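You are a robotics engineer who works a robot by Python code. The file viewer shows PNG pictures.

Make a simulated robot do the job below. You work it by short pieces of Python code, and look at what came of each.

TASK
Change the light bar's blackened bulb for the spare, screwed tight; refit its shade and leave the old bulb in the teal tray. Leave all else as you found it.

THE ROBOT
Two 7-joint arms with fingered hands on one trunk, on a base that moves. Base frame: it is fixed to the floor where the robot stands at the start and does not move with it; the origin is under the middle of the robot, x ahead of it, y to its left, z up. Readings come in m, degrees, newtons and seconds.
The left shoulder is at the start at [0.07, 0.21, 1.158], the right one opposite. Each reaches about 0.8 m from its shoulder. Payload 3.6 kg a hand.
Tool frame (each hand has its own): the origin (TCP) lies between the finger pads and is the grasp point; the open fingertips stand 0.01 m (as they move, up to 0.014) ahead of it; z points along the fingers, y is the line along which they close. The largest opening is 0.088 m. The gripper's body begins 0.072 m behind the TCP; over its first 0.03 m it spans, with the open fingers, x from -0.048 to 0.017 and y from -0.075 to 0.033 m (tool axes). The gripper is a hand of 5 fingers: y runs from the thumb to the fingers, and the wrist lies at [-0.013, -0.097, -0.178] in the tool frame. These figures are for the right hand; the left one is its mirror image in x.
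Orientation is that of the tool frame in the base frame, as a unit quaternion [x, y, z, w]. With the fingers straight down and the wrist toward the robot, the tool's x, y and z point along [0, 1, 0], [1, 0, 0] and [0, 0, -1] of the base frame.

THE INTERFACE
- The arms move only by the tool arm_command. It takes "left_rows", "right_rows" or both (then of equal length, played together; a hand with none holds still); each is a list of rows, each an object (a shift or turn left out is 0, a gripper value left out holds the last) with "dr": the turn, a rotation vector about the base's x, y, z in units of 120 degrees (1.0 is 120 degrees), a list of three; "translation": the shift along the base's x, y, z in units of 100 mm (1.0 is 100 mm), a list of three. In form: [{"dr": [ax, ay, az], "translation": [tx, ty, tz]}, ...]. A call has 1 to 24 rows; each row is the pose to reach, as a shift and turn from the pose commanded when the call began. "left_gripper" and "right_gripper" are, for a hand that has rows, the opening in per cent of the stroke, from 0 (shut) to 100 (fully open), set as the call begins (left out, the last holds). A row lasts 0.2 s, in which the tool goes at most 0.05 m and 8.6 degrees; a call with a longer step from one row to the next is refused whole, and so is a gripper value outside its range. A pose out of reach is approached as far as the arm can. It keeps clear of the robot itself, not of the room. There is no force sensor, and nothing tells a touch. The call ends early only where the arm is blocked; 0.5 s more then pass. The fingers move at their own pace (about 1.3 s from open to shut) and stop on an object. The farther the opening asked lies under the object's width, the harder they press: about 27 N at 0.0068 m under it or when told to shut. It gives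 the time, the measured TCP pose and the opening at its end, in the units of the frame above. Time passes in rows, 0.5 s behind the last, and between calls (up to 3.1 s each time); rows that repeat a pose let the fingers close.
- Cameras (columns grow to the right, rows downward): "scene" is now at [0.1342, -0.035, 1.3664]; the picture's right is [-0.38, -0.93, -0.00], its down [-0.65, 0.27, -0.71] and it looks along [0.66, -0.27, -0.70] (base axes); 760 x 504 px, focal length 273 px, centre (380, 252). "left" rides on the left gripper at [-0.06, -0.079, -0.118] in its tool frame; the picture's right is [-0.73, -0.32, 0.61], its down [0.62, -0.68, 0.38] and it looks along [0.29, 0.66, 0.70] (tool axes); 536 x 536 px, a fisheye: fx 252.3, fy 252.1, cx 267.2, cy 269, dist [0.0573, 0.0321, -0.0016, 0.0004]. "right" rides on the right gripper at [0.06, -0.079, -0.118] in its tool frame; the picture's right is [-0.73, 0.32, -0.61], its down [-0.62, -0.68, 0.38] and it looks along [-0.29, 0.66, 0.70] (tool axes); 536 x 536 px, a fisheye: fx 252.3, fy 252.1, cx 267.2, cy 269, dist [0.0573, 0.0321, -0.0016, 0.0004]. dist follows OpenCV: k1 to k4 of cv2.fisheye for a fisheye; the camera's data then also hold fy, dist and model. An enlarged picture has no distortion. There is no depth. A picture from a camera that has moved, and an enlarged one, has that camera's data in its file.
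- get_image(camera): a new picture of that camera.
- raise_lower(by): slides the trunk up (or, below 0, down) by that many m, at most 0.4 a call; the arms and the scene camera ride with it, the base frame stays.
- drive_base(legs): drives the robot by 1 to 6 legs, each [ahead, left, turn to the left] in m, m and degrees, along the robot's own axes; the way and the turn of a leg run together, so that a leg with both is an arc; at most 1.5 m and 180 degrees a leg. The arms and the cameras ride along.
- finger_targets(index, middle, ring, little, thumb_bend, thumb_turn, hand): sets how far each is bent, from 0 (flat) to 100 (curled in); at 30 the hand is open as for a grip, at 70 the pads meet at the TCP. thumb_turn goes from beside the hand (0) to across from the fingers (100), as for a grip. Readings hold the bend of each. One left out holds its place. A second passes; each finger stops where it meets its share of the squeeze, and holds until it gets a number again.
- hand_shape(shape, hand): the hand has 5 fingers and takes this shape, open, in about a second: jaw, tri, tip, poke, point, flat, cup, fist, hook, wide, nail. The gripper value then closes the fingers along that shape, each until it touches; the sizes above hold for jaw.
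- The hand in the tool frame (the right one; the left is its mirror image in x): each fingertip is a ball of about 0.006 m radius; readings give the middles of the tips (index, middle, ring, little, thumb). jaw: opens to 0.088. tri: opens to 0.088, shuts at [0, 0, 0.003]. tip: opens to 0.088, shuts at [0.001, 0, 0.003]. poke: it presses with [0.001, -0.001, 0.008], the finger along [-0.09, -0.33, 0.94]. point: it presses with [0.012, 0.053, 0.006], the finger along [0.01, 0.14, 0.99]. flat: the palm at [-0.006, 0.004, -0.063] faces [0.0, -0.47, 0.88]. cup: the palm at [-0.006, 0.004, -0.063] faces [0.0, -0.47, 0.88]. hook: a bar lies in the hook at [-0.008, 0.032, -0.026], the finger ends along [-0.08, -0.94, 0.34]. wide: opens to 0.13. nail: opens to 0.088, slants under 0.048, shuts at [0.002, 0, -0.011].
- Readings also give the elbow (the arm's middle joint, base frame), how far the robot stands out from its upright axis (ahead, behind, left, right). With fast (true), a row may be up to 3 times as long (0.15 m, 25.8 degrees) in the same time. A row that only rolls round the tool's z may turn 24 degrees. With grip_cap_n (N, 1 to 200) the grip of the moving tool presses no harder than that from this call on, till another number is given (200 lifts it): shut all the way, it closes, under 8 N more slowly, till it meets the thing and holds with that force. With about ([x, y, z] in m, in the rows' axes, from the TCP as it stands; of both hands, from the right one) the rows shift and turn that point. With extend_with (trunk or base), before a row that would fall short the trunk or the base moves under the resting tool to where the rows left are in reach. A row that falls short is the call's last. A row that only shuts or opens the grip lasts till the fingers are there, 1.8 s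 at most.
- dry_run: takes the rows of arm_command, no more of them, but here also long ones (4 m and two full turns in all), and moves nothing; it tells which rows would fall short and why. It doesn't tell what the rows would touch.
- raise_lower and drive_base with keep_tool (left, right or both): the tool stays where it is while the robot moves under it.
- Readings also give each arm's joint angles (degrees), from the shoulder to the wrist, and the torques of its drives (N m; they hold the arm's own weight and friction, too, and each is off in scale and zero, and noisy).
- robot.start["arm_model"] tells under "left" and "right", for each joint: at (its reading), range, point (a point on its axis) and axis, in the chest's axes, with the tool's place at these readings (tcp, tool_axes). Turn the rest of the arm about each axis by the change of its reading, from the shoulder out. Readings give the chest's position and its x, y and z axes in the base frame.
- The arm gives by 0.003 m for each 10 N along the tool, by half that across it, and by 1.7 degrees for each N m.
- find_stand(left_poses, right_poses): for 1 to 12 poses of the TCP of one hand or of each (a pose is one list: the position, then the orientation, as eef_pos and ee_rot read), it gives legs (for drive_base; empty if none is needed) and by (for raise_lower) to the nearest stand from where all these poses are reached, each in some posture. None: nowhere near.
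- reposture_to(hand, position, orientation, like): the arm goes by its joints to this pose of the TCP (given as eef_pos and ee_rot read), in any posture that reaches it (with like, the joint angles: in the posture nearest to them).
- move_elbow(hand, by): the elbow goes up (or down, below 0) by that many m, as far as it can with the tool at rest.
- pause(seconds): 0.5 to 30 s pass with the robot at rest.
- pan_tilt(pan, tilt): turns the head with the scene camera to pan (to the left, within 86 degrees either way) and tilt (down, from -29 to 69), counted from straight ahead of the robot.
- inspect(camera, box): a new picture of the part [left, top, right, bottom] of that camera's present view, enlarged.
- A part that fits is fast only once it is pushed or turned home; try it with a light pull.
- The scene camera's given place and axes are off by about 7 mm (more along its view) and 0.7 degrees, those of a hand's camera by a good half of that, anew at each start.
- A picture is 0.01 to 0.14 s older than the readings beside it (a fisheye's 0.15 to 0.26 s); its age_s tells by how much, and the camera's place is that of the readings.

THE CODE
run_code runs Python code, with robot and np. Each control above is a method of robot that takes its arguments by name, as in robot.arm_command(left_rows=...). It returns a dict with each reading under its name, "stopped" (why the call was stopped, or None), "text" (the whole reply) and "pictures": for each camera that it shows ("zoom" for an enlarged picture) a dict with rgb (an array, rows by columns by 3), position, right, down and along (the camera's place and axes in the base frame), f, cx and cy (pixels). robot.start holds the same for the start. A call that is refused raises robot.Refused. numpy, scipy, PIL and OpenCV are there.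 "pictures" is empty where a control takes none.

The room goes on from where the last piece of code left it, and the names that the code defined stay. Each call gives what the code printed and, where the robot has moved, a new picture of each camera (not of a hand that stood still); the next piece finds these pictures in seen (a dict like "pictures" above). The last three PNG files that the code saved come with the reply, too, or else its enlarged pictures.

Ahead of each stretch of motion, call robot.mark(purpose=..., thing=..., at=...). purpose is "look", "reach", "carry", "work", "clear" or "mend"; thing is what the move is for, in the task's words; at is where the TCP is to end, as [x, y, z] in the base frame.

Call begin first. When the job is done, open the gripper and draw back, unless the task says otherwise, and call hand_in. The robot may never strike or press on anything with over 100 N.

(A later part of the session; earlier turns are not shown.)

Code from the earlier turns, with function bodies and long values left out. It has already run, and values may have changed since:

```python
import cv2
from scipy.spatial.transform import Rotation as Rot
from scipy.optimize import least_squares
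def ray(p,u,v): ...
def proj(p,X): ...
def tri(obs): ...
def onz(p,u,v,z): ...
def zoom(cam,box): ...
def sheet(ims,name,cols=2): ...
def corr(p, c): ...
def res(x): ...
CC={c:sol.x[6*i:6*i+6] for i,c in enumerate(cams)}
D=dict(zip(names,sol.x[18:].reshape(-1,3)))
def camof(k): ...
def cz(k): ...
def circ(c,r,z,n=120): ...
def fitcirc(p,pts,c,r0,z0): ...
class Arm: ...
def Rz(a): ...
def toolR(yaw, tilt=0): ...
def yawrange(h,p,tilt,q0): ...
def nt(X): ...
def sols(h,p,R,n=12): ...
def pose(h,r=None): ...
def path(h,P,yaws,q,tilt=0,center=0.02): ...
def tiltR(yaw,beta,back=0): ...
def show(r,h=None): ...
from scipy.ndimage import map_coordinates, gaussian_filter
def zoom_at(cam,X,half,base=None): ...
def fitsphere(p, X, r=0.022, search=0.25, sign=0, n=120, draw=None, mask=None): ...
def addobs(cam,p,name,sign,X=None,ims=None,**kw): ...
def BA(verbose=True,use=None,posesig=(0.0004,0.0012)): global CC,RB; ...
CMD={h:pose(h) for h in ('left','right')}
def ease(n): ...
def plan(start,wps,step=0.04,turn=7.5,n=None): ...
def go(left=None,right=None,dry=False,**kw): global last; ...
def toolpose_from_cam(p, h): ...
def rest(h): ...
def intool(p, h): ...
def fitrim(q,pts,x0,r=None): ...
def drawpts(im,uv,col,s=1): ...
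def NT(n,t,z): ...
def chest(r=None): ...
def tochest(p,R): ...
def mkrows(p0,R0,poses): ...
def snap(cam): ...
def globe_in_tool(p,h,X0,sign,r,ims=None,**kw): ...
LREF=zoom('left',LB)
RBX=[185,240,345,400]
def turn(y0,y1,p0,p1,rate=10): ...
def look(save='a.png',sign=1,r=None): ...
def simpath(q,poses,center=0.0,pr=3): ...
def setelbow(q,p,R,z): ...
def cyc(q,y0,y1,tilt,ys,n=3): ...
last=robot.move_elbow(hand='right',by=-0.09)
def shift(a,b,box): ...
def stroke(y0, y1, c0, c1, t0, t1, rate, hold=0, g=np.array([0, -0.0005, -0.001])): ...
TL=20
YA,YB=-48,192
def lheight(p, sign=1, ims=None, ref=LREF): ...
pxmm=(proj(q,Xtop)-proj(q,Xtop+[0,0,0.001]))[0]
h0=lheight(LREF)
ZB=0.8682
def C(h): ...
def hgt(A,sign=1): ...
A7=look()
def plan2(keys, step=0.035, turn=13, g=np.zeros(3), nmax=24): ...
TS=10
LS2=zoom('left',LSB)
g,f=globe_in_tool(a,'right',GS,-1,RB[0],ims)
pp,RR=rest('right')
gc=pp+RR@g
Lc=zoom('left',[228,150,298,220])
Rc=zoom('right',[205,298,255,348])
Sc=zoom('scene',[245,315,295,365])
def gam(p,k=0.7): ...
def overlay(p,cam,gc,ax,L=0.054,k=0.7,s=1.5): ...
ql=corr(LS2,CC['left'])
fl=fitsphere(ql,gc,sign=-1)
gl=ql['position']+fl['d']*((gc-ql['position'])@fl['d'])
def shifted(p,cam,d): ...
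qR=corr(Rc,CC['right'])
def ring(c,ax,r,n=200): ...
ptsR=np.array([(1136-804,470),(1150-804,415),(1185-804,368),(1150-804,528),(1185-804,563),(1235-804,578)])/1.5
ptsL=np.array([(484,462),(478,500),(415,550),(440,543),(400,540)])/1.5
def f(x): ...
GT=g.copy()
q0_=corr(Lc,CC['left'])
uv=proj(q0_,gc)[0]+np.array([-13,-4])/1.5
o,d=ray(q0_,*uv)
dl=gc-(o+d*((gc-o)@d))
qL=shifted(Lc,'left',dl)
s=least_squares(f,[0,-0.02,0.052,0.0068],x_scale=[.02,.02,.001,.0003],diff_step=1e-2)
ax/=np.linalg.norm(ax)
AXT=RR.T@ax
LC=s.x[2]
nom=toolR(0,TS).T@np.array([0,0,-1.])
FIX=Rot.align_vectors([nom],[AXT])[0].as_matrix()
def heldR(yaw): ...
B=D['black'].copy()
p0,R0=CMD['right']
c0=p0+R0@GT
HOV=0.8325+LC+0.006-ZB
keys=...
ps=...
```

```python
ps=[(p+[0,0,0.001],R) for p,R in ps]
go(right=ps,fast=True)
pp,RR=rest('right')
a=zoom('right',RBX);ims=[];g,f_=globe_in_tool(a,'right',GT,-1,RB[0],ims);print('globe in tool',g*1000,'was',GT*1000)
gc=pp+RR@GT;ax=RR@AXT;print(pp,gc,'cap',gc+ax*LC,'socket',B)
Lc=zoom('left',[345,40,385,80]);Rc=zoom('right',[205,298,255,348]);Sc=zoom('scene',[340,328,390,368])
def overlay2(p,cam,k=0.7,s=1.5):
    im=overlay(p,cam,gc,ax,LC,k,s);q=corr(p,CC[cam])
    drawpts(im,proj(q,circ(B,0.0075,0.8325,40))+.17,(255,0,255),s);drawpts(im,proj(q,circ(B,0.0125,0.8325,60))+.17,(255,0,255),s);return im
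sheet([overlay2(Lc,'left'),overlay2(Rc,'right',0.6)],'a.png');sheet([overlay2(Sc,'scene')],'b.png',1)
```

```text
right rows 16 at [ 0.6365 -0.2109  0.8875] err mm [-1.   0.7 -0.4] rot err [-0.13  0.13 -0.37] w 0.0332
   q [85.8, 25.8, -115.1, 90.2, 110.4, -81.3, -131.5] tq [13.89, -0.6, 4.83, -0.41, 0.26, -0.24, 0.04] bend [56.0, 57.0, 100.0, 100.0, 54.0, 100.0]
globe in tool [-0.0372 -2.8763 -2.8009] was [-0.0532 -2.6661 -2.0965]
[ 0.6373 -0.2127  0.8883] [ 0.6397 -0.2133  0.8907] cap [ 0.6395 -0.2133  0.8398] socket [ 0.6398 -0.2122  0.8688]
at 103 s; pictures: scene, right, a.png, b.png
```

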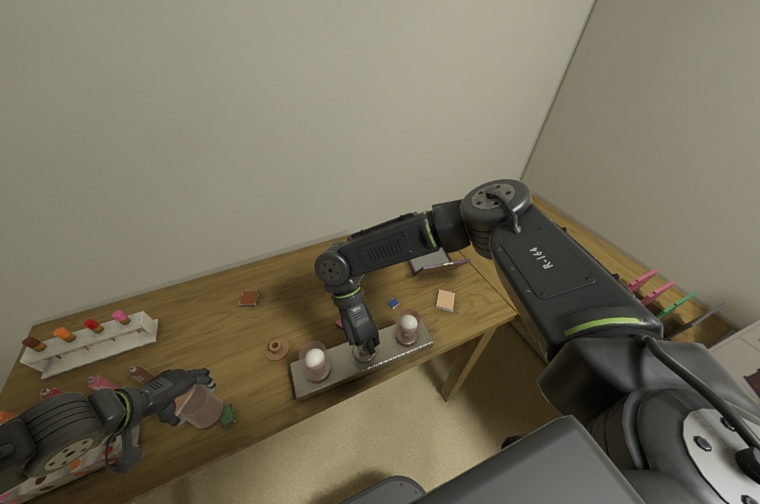

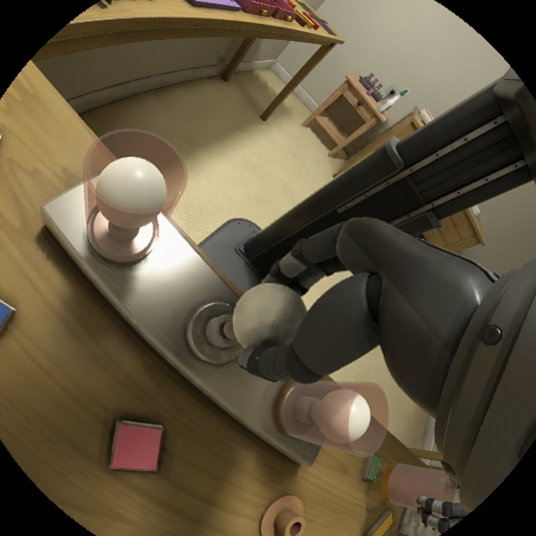

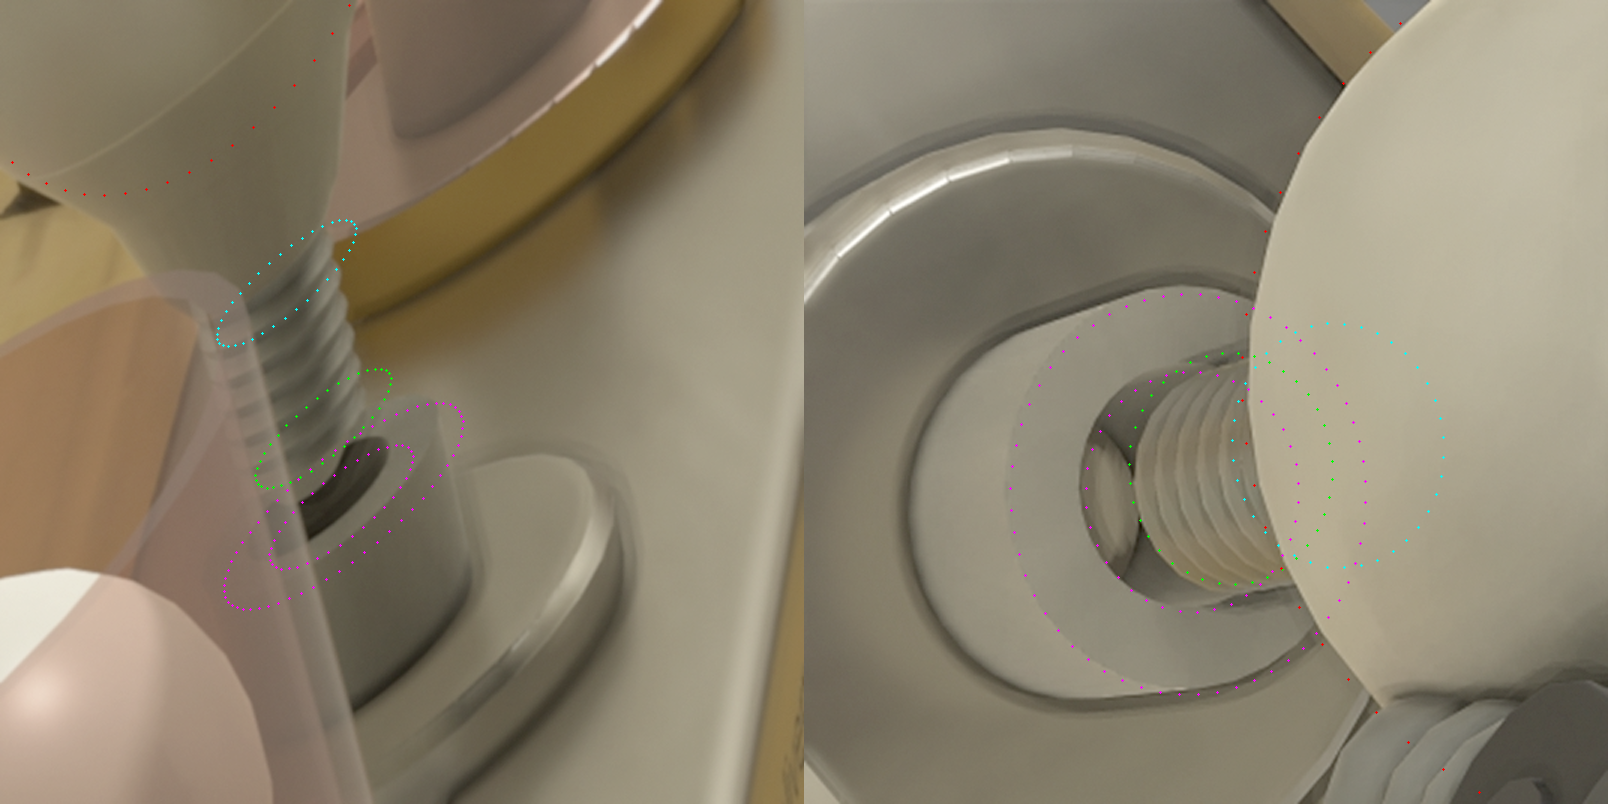

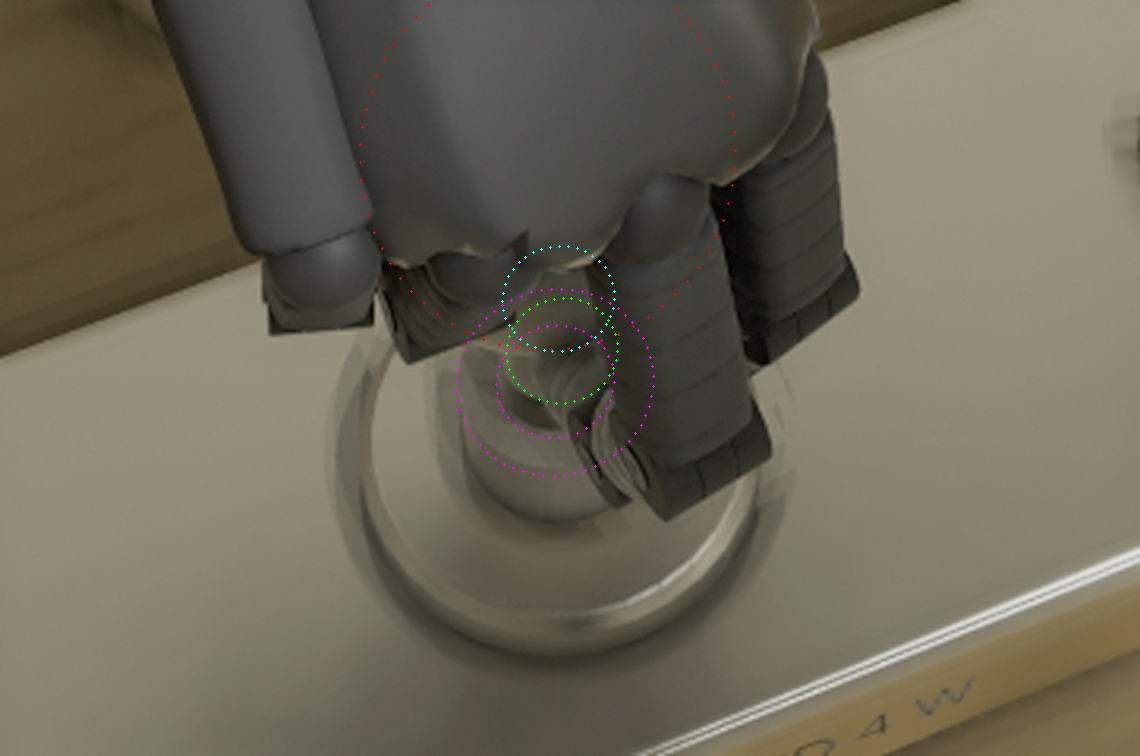

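```python
qL=corr(Lc,CC['left']);qR=corr(Rc,CC['right']);cap=gc+ax*LC
def Jp(q,X): return np.stack([(proj(q,X+e*1e-3)-proj(q,X))[0]*1.5 for e in np.eye(3)],1)
JR=Jp(qR,cap);JL=Jp(qL,cap);print(JR,JL)
aL=JL[:,2]/np.linalg.norm(JL[:,2]);pL=np.array([-aL[1],aL[0]]);print(pL)
A_=np.vstack([JR,pL@JL]);b_=np.array([4,11,-6.5])
d=np.linalg.solve(A_,b_);print('extra',d,'offset from socket mm',(cap-B)[:2]*1000+d[:2])
d=np.linalg.lstsq(A_[:,:2],b_,rcond=None)[0];print('extra',d,'offset from socket mm',(cap-B)[:2]*1000+d[:2])
sheet([cv2.resize(gam(Lc)[100:450,100:400],None,fx=3,fy=3,interpolation=cv2.INTER_CUBIC)],'a.png',1)
```

```text
[[-4.2056 13.8772  7.3428]
 [15.761   4.9473 -1.6613]] [[ -9.2792   2.6862  -2.55  ]
 [  7.98     2.8192 -10.145 ]]
[ 0.9698 -0.2438]
extra [0.6449 0.2911 0.364 ] offset from socket mm [ 0.271  -0.8386]
extra [0.5916 0.4452] offset from socket mm [ 0.2177 -0.6845]
at 103 s; pictures: a.png
```

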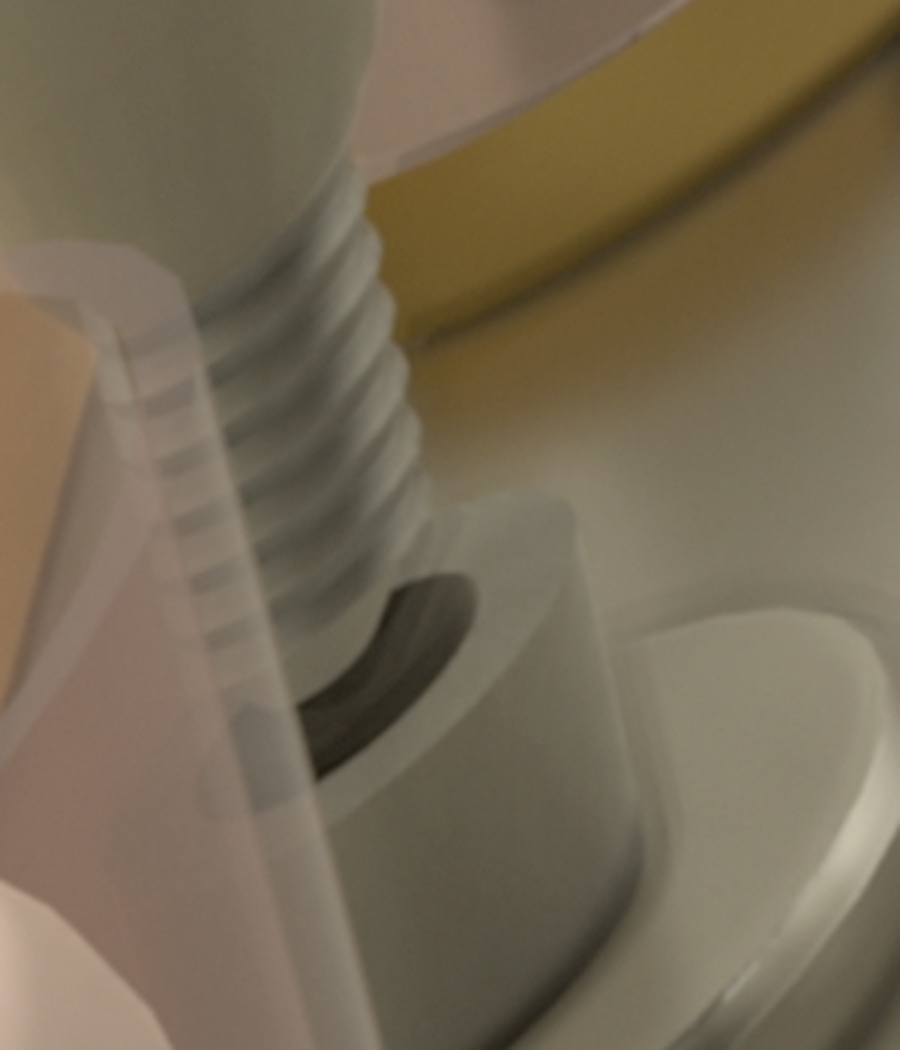

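```python
p0,R0=CMD['right'];dxy=np.array([-0.00025,0.00075,0])
go(right=[(p0+dxy*k+[0,0,-z],R0) for k,z in ((1,0.002),(1,0.005),(1,0.008),(1,0.011),(1,0.0135))])
A9=look(sign=-1);
pp,RR=rest('right');gc=pp+RR@GT;ax=RR@AXT
Lc=zoom('left',[345,40,385,80]);Rc=zoom('right',[205,298,255,348])
sheet([overlay2(Lc,'left'),overlay2(Rc,'right',0.6)],'b.png')
```

```text
right rows 5 at [ 0.6374 -0.2118  0.8741] err mm [ 0.1 -0.9 -0.3] rot err [-0.12  0.29 -0.21] w 0.0337
   q [88.4, 22.5, -122.4, 88.2, 114.7, -75.8, -134.1] tq [15.13, -0.3, 5.53, 0.0, 0.29, 0.15, 0.01] bend [56.0, 57.0, 100.0, 100.0, 54.0, 100.0]
globe in tool [-0.18 -2.33 -2.12] tcp [ 0.6376 -0.2108  0.8741] globe [ 0.6396 -0.2112  0.8765]
at 104 s; pictures: scene, right, a.png, b.png
```

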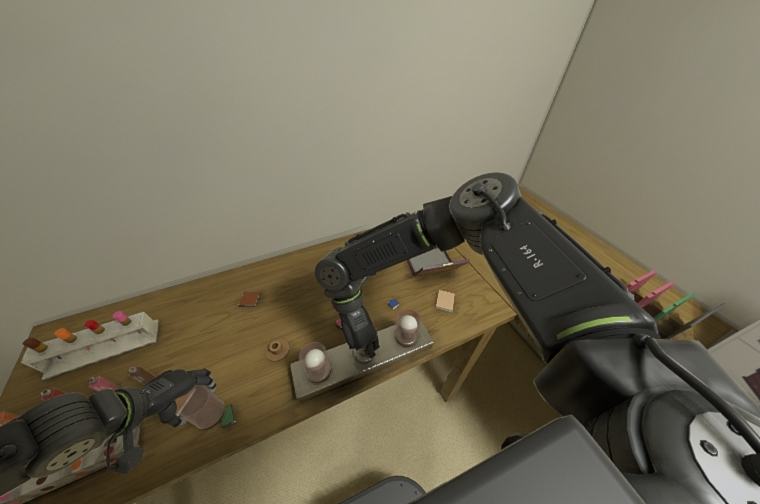

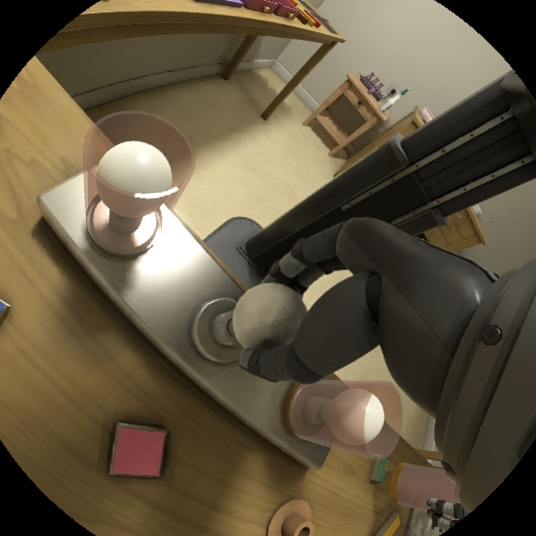

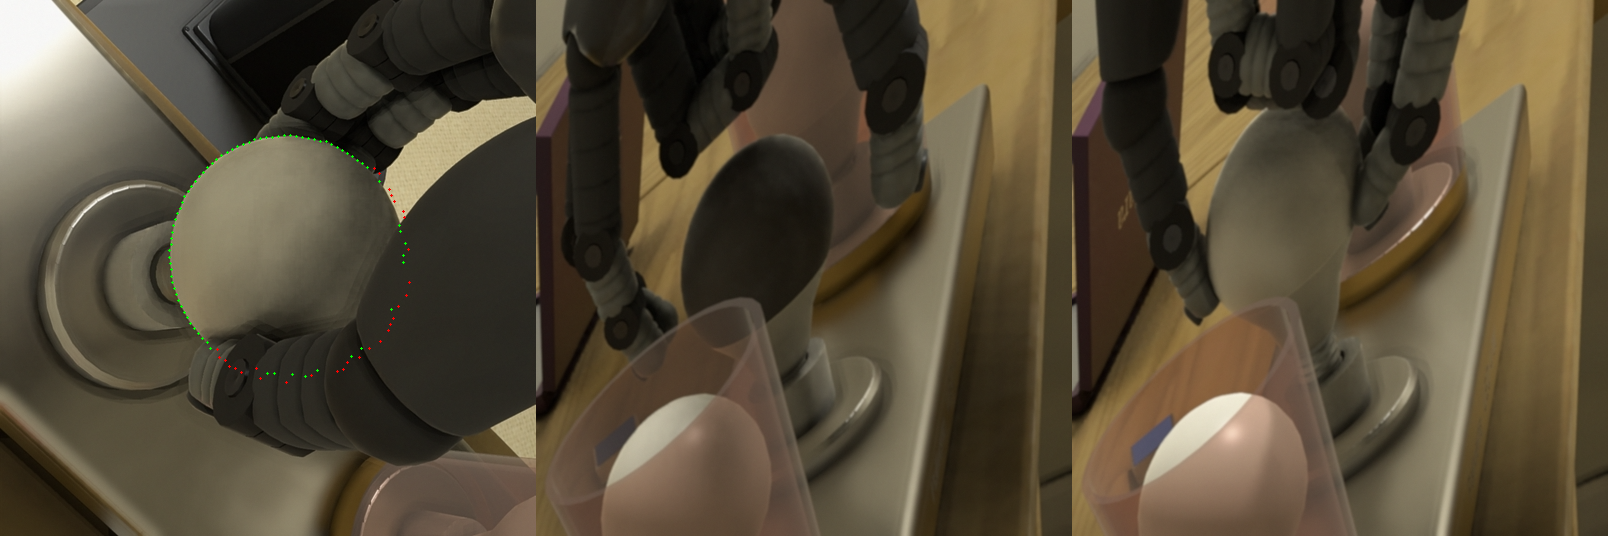

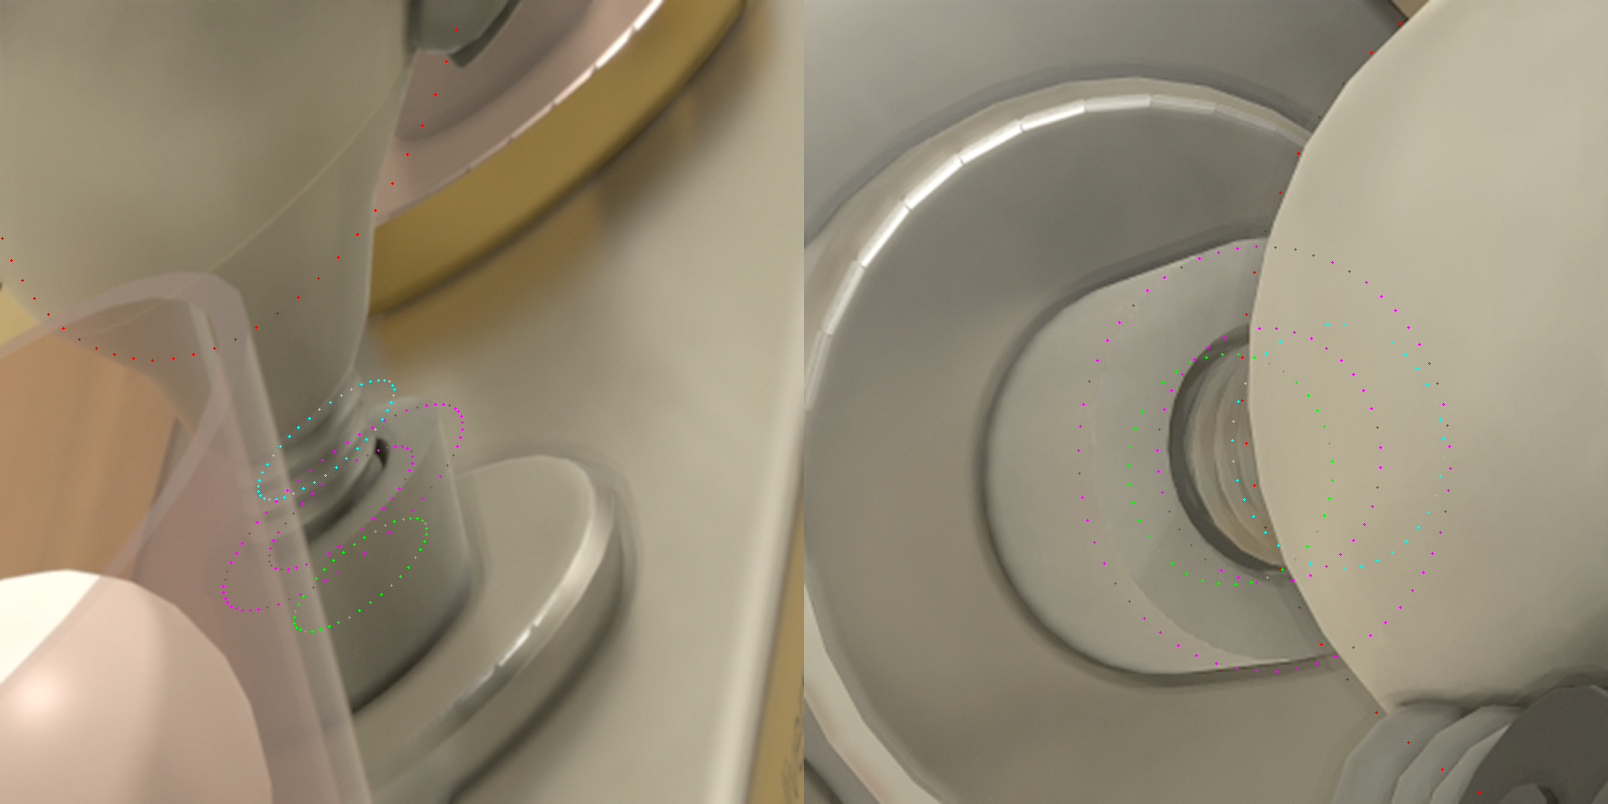

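```python
p0,R0=CMD['right'];c0=p0+R0@GT;print(c0,c0[2]-ZB)
c1=np.array([B[0],B[1]+0.0002,c0[2]-0.002]);c2=c1-[0,0,0.0018]
ps=[(c0-[0,0,0.0015]-R0@GT,R0)]
for s in ease(22):
    R=heldR(165-200*s);ps.append((c1+(c2-c1)*s+(c0-c1)*[1,1,0]*max(0,1-4*s)-R@GT,R))
q=simpath(np.radians(last['right_joint angles']),ps,pr=3)
robot.mark(purpose='work',thing='the spare bulb',at=[float(x) for x in ps[-1][0]])
go(right=ps,fast=True)
A10=look(sign=-1);print(last['right_fingertips'])
```

```text
[ 0.6396 -0.2115  0.8768] 0.008648710708529683
165 True [  88.   22. -122.   87.  115.  -76. -135.] dq 1.0 elbow z -0.025
145 True [  87.   26. -121.   88.  119.  -70. -122.] dq 7.0 elbow z -0.028
115 True [  87.   33. -122.   92.  122.  -56.  -99.] dq 8.0 elbow z -0.026
85 True [  90.   38. -126.   99.  119.  -38.  -72.] dq 10.0 elbow z -0.014
55 True [ 103.   32. -146.  108.  104.  -11.  -25.] dq 20.0 elbow z 0.037
25 True [  88.   45. -125.  116.   46.  -33.   44.] dq 13.0 elbow z -0.024
-5 True [  77.   46. -114.  120.   32.  -56.   77.] dq 10.0 elbow z -0.061
-33 True [  72.   41. -108.  120.   31.  -76.  102.] dq 6.0 elbow z -0.085
right rows 23 at [ 0.6418 -0.2145  0.8707] err mm [-0.  -1.2  0.1] rot err [-0.16 -0.18  0.16] w 0.0336
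   q [71.4, 41.0, -107.4, 121.1, 31.0, -78.8, 103.7] tq [11.0, -0.05, 4.18, 1.61, -0.11, 0.14, 0.12] bend [57.0, 58.0, 100.0, 100.0, 55.0, 100.0]
globe in tool [ 0.88 -3.61 -4.18] tcp [ 0.6423 -0.2136  0.8717] globe [ 0.6403 -0.2111  0.8763]
[[0.0069, 0.0202, 0.0033], [-0.0079, 0.0205, 0.0034], [-0.0211, -0.0033, -0.0557], [-0.0317, -0.005, -0.0596], [0.0008, -0.0268, 0.0033]]
at 109 s; pictures: scene, right, a.png
```

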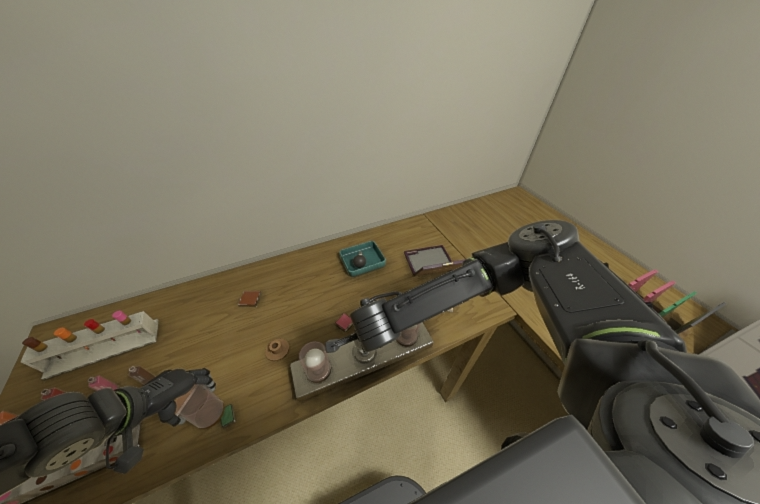

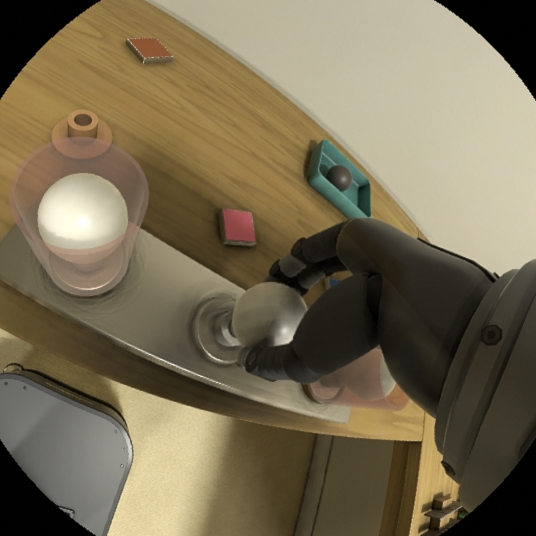

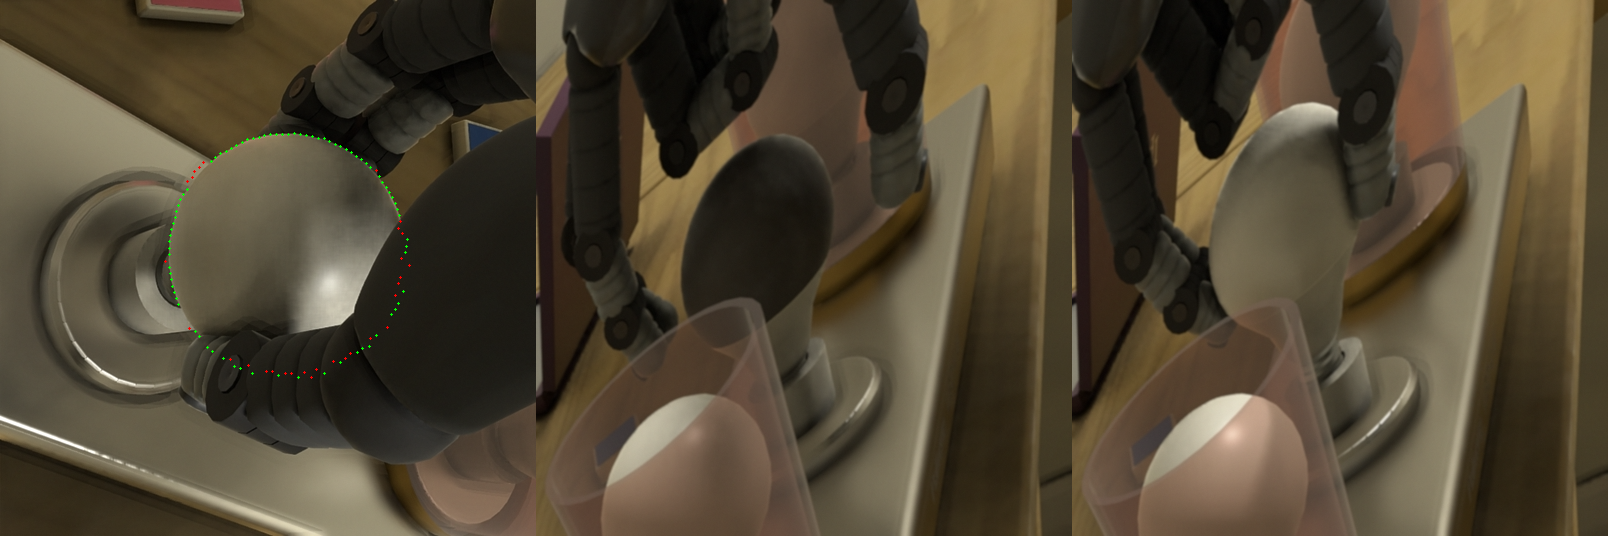

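```python
print(hgt(A10,-1), 'old at 880 deg',hgt(A7))
Lc2=zoom('left',[345,40,385,80])
sheet([cv2.resize(gam(x)[60:460,60:400],None,fx=2.2,fy=2.2,interpolation=cv2.INTER_CUBIC) for x in (Lc,Lc2)],'a.png',2)
sheet([cv2.resize(gam(x[1])[80:440,120:370],None,fx=2.2,fy=2.2,interpolation=cv2.INTER_CUBIC) for x in (A7,A9,A10)],'b.png',3)
```

```text
7.8 old at 880 deg 7.16
at 109 s; pictures: a.png, b.png
```

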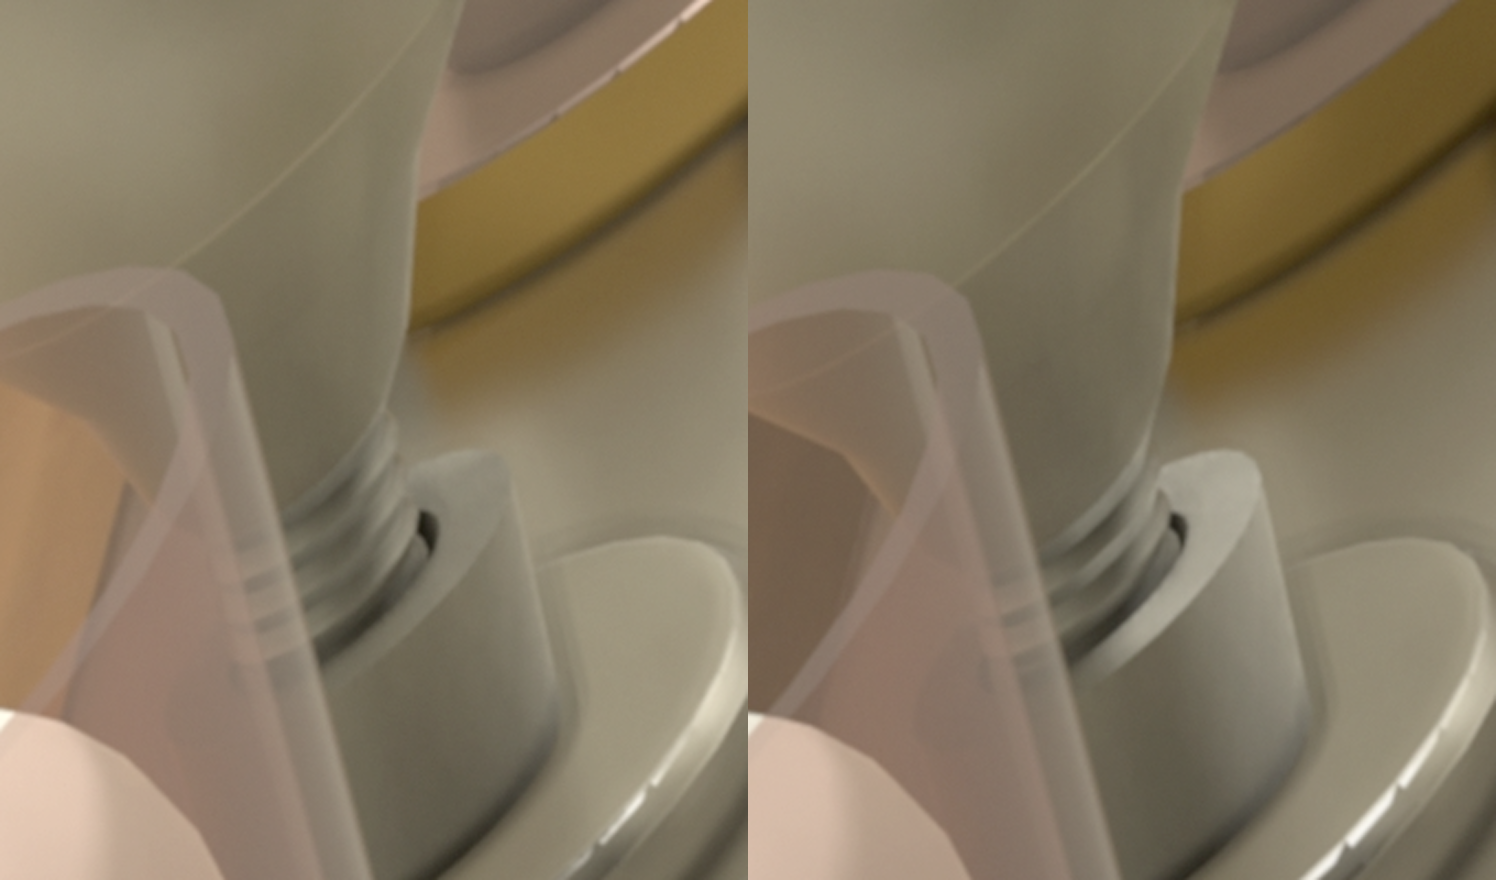

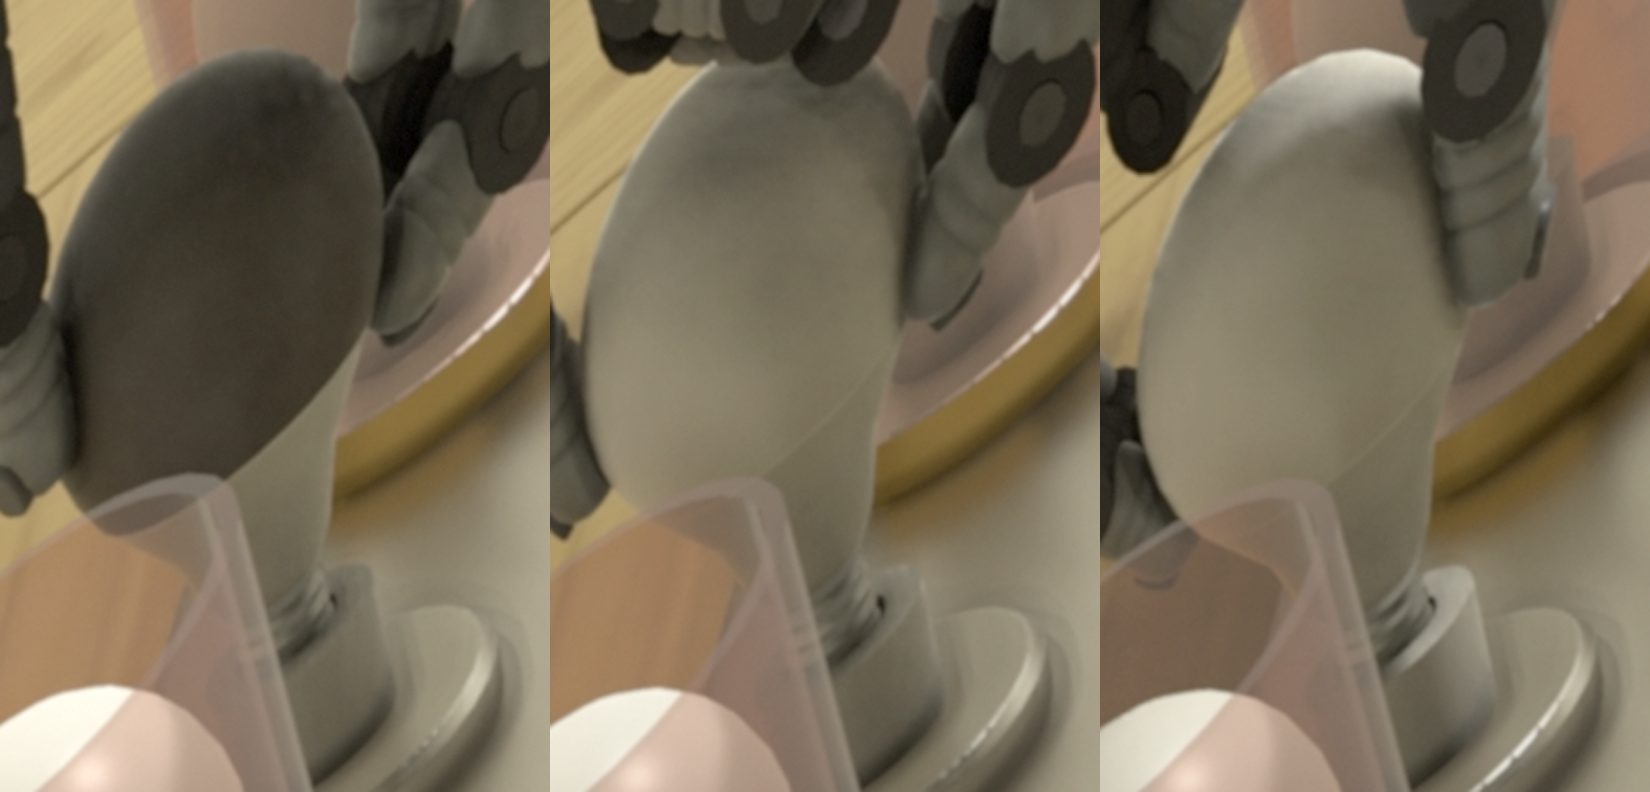

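```python
p0,R0=CMD['right']
back=stroke(-35,YB,C(0.0074),C(0.0074),TS,TL,18,hold=2)
# blend out of the held pose
back=[((1-w)*(p0-back[0][0])+p,Rot.from_rotvec(Rot.from_matrix(R0@back[0][1].T).as_rotvec()*(1-w)).as_matrix()@R) for (p,R),w in zip(back,np.clip((np.arange(len(back))-1)/4,0,1))]
go(right=back,right_gripper=75,fast=True)
A=look(sign=-1,save='b.png');print('open',hgt(A,-1))
Lo=zoom('left',[345,40,385,80])
go(right=[CMD['right']],right_gripper=0,grip_cap_n=12)
go(right=stroke(YB,YA,C(0.0068),C(0.0045),TL,TL,11,hold=1),fast=True)
A11=look(sign=-1);print('turned',hgt(A11,-1))
```

```text
right rows 17 at [ 0.6406 -0.2137  0.8747] err mm [ 0.9 -1.5  0.2] rot err [-0.01 -0.14  0.27] w 0.0664
   q [90.4, 26.5, -122.7, 102.4, 93.8, -71.5, -144.3] tq [14.13, -0.82, 4.48, 0.0, 0.1, -0.24, 0.02] bend [40.0, 40.0, 95.0, 96.0, 39.0, 98.0]
globe in tool [-0.54  0.03 -0.49] tcp [ 0.6395 -0.2132  0.8747] globe [ 0.6392 -0.2128  0.8751]
open 12.64
right rows 1 at [ 0.6401 -0.214   0.8743] err mm [ 0.4 -1.8 -0.2] rot err [-0.08 -0.09  0.19] w 0.037
   q [90.4, 26.5, -122.7, 102.5, 93.8, -71.5, -144.1] tq [14.3, -0.75, 5.23, -0.13, -0.01, -0.07, 0.03] bend [54.0, 53.0, 97.0, 98.0, 53.0, 100.0]
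right rows 24 at [ 0.64   -0.2111  0.8715] err mm [ 0.1  1.2 -0.1] rot err [-0.13 -0.06 -0.12] w 0.0344
   q [83.5, 37.1, -116.0, 115.0, 53.9, -71.3, 112.5] tq [11.85, 0.59, 3.48, 0.76, 0.16, -0.59, 0.0] bend [55.0, 54.0, 100.0, 100.0, 53.0, 100.0]
globe in tool [-0.5  -0.99 -0.67] tcp [ 0.641  -0.2131  0.8722] globe [ 0.6401 -0.2129  0.8732]
turned 5.58
at 121 s; pictures: scene, right, b.png, a.png
```

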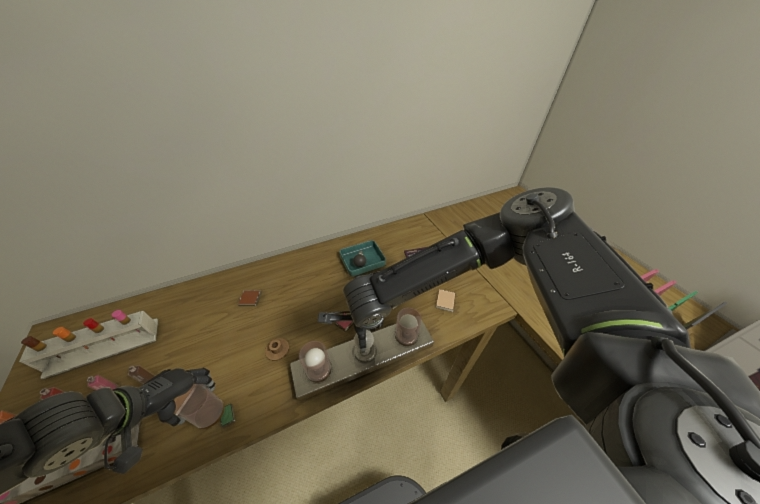

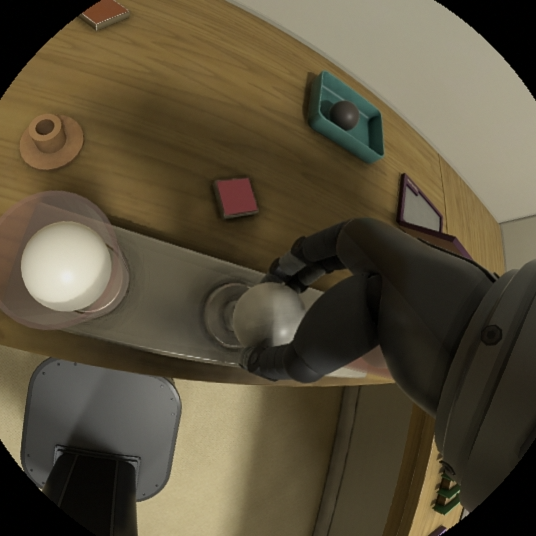

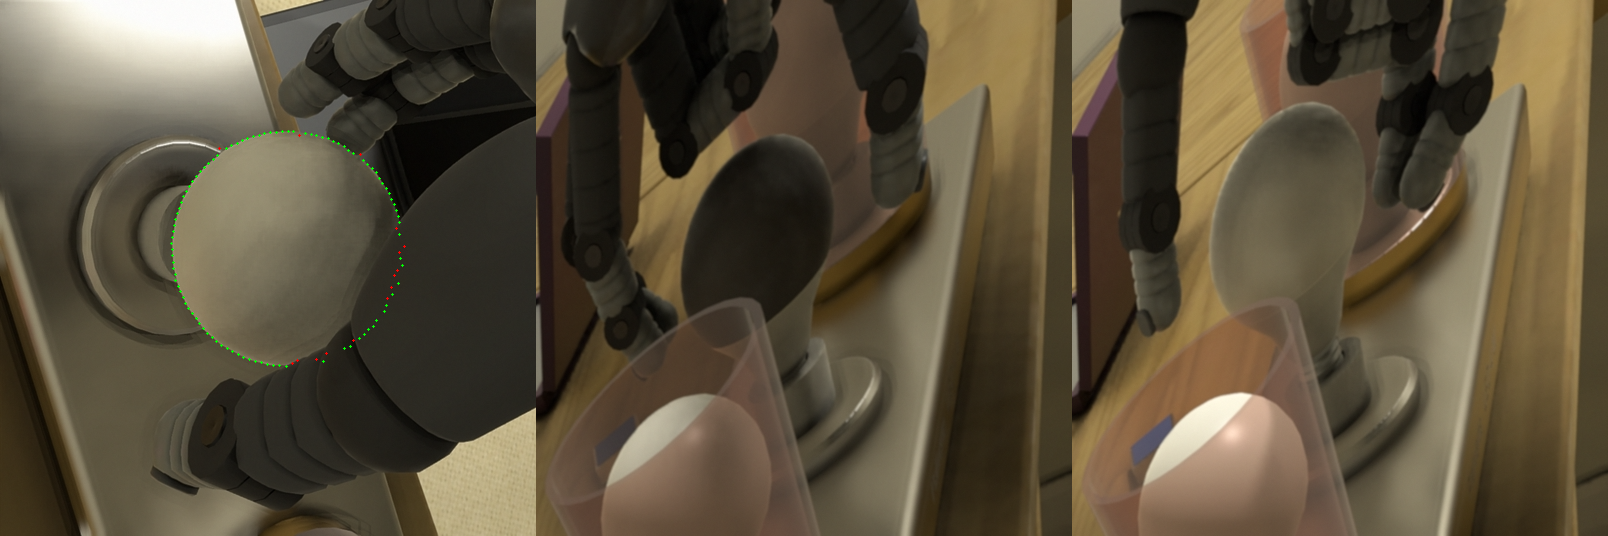

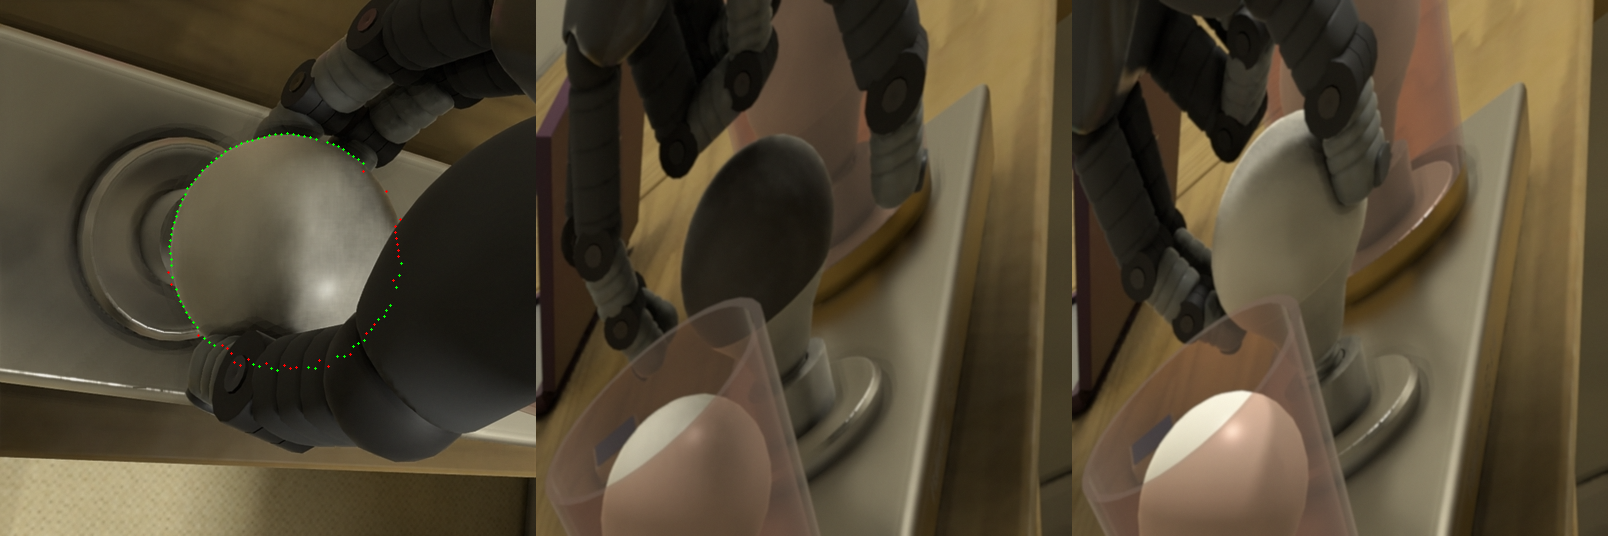

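```python
def hgt2(A,hexp,sign=-1):
    img=gaussian_filter(cv2.cvtColor(A[1]['rgb'],cv2.COLOR_RGB2GRAY).astype(np.float32),1.0)
    def edge(us,v0,v1,sg):
        out=[]
        for u in us:
            pr=np.gradient(img[v0:v1,u])*sg;k=int(np.argmax(pr[1:-1]))+1
            out.append(v0+k+0.5*(pr[k-1]-pr[k+1])/(pr[k-1]-2*pr[k]+pr[k+1]+1e-9))
        return np.array(out)
    vref=np.median(np.sort(edge(range(160,182),380,410,1))[:12])
    ve=int(134.5-hexp*4.44);u0=int(246-hexp*0.97)
    vtop=np.median(edge(range(u0-7,u0+8),ve-9,ve+9,-sign))
    return round((h0[2]-(vtop-vref))/pxmm[1],2)
print(hgt2(A,7.5))
OPEN=[A]
h=0.0053
for k in range(2):
    go(right=stroke(YA,YB,C(h),C(h),TL,TL,18,hold=2),right_gripper=75,fast=True)
    A=look(sign=-1,save='b.png');OPEN.append(A);print('open',hgt2(A,h*1000))
    go(right=[CMD['right']],right_gripper=0,grip_cap_n=12)
    go(right=stroke(YB,YA,C(h),C(h-0.0021),TL,TL,11,hold=1),fast=True)
    h-=0.0019
    if last['stopped']: break
A12=look(sign=-1)
sheet([gam(x[1])[80:440,120:370] for x in OPEN]+[gam(LREF)[80:440,120:370]],'b.png',4)
```

```text
7.83
right rows 18 at [ 0.6393 -0.2145  0.873 ] err mm [-0.4 -2.3  0.6] rot err [-0.14  0.08  0.42] w 0.0649
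   q [87.8, 27.5, -119.5, 102.2, 91.8, -74.2, -144.1] tq [13.95, -0.82, 4.51, 0.42, 0.07, -0.13, 0.1] bend [40.0, 40.0, 95.0, 96.0, 42.0, 99.0]
globe in tool [-0.03  0.02  0.03] tcp [ 0.6407 -0.2144  0.874 ] globe [ 0.6407 -0.2144  0.874 ]
open 5.86
right rows 1 at [ 0.639  -0.2147  0.8727] err mm [-0.7 -2.5  0.3] rot err [ 0.01 -0.16  0.2 ] w 0.0386
   q [87.8, 27.5, -119.5, 102.2, 91.8, -74.2, -144.0] tq [13.71, -0.51, 5.22, -0.22, 0.09, -0.18, 0.02] bend [53.0, 53.0, 95.0, 96.0, 51.0, 100.0]
right rows 24 at [ 0.6388 -0.2114  0.8692] err mm [-1.1  0.9 -1.1] rot err [ 0.25 -0.03 -0.12] w 0.0378
   q [82.4, 37.4, -114.9, 114.9, 53.4, -71.7, 112.1] tq [13.17, -0.58, 5.2, 1.01, -0.09, -0.02, 0.14] bend [54.0, 54.0, 100.0, 100.0, 52.0, 100.0]
right rows 18 at [ 0.6394 -0.2112  0.8708] err mm [-0.3  1.   0.3] rot err [0.32 0.05 0.17] w 0.0659
   q [91.8, 25.4, -125.0, 102.1, 95.7, -69.5, -144.9] tq [13.14, -0.8, 4.77, -0.21, 0.19, -0.29, 0.04] bend [40.0, 40.0, 95.0, 96.0, 41.0, 99.0]
globe in tool [-0.44 -0.35 -1.22] tcp [ 0.6404 -0.2136  0.8701] globe [ 0.6402 -0.2132  0.8714]
open 4.0
right rows 1 at [ 0.6391 -0.2114  0.8707] err mm [-0.6  0.8  0.2] rot err [ 0.35  0.23 -0.07] w 0.0388
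   q [91.8, 25.4, -125.0, 102.1, 95.8, -69.5, -144.7] tq [13.84, -0.72, 5.12, -0.64, 0.02, 0.0, 0.0] bend [53.0, 53.0, 95.0, 97.0, 51.0, 100.0]
right rows 24 at [ 0.6395 -0.2118  0.8688] err mm [-0.4  0.5  0.4] rot err [0.18 0.16 0.02] w 0.0357
   q [82.0, 37.4, -114.7, 114.4, 53.3, -71.7, 111.6] tq [12.77, 0.14, 5.45, 0.3, -0.3, -0.34, 0.1] bend [54.0, 54.0, 100.0, 100.0, 55.0, 100.0]
globe in tool [ 0.23 -1.15 -1.09] tcp [ 0.6407 -0.2128  0.869 ] globe [ 0.6404 -0.2122  0.8704]
at 146 s; pictures: scene, right, a.png, b.png
```

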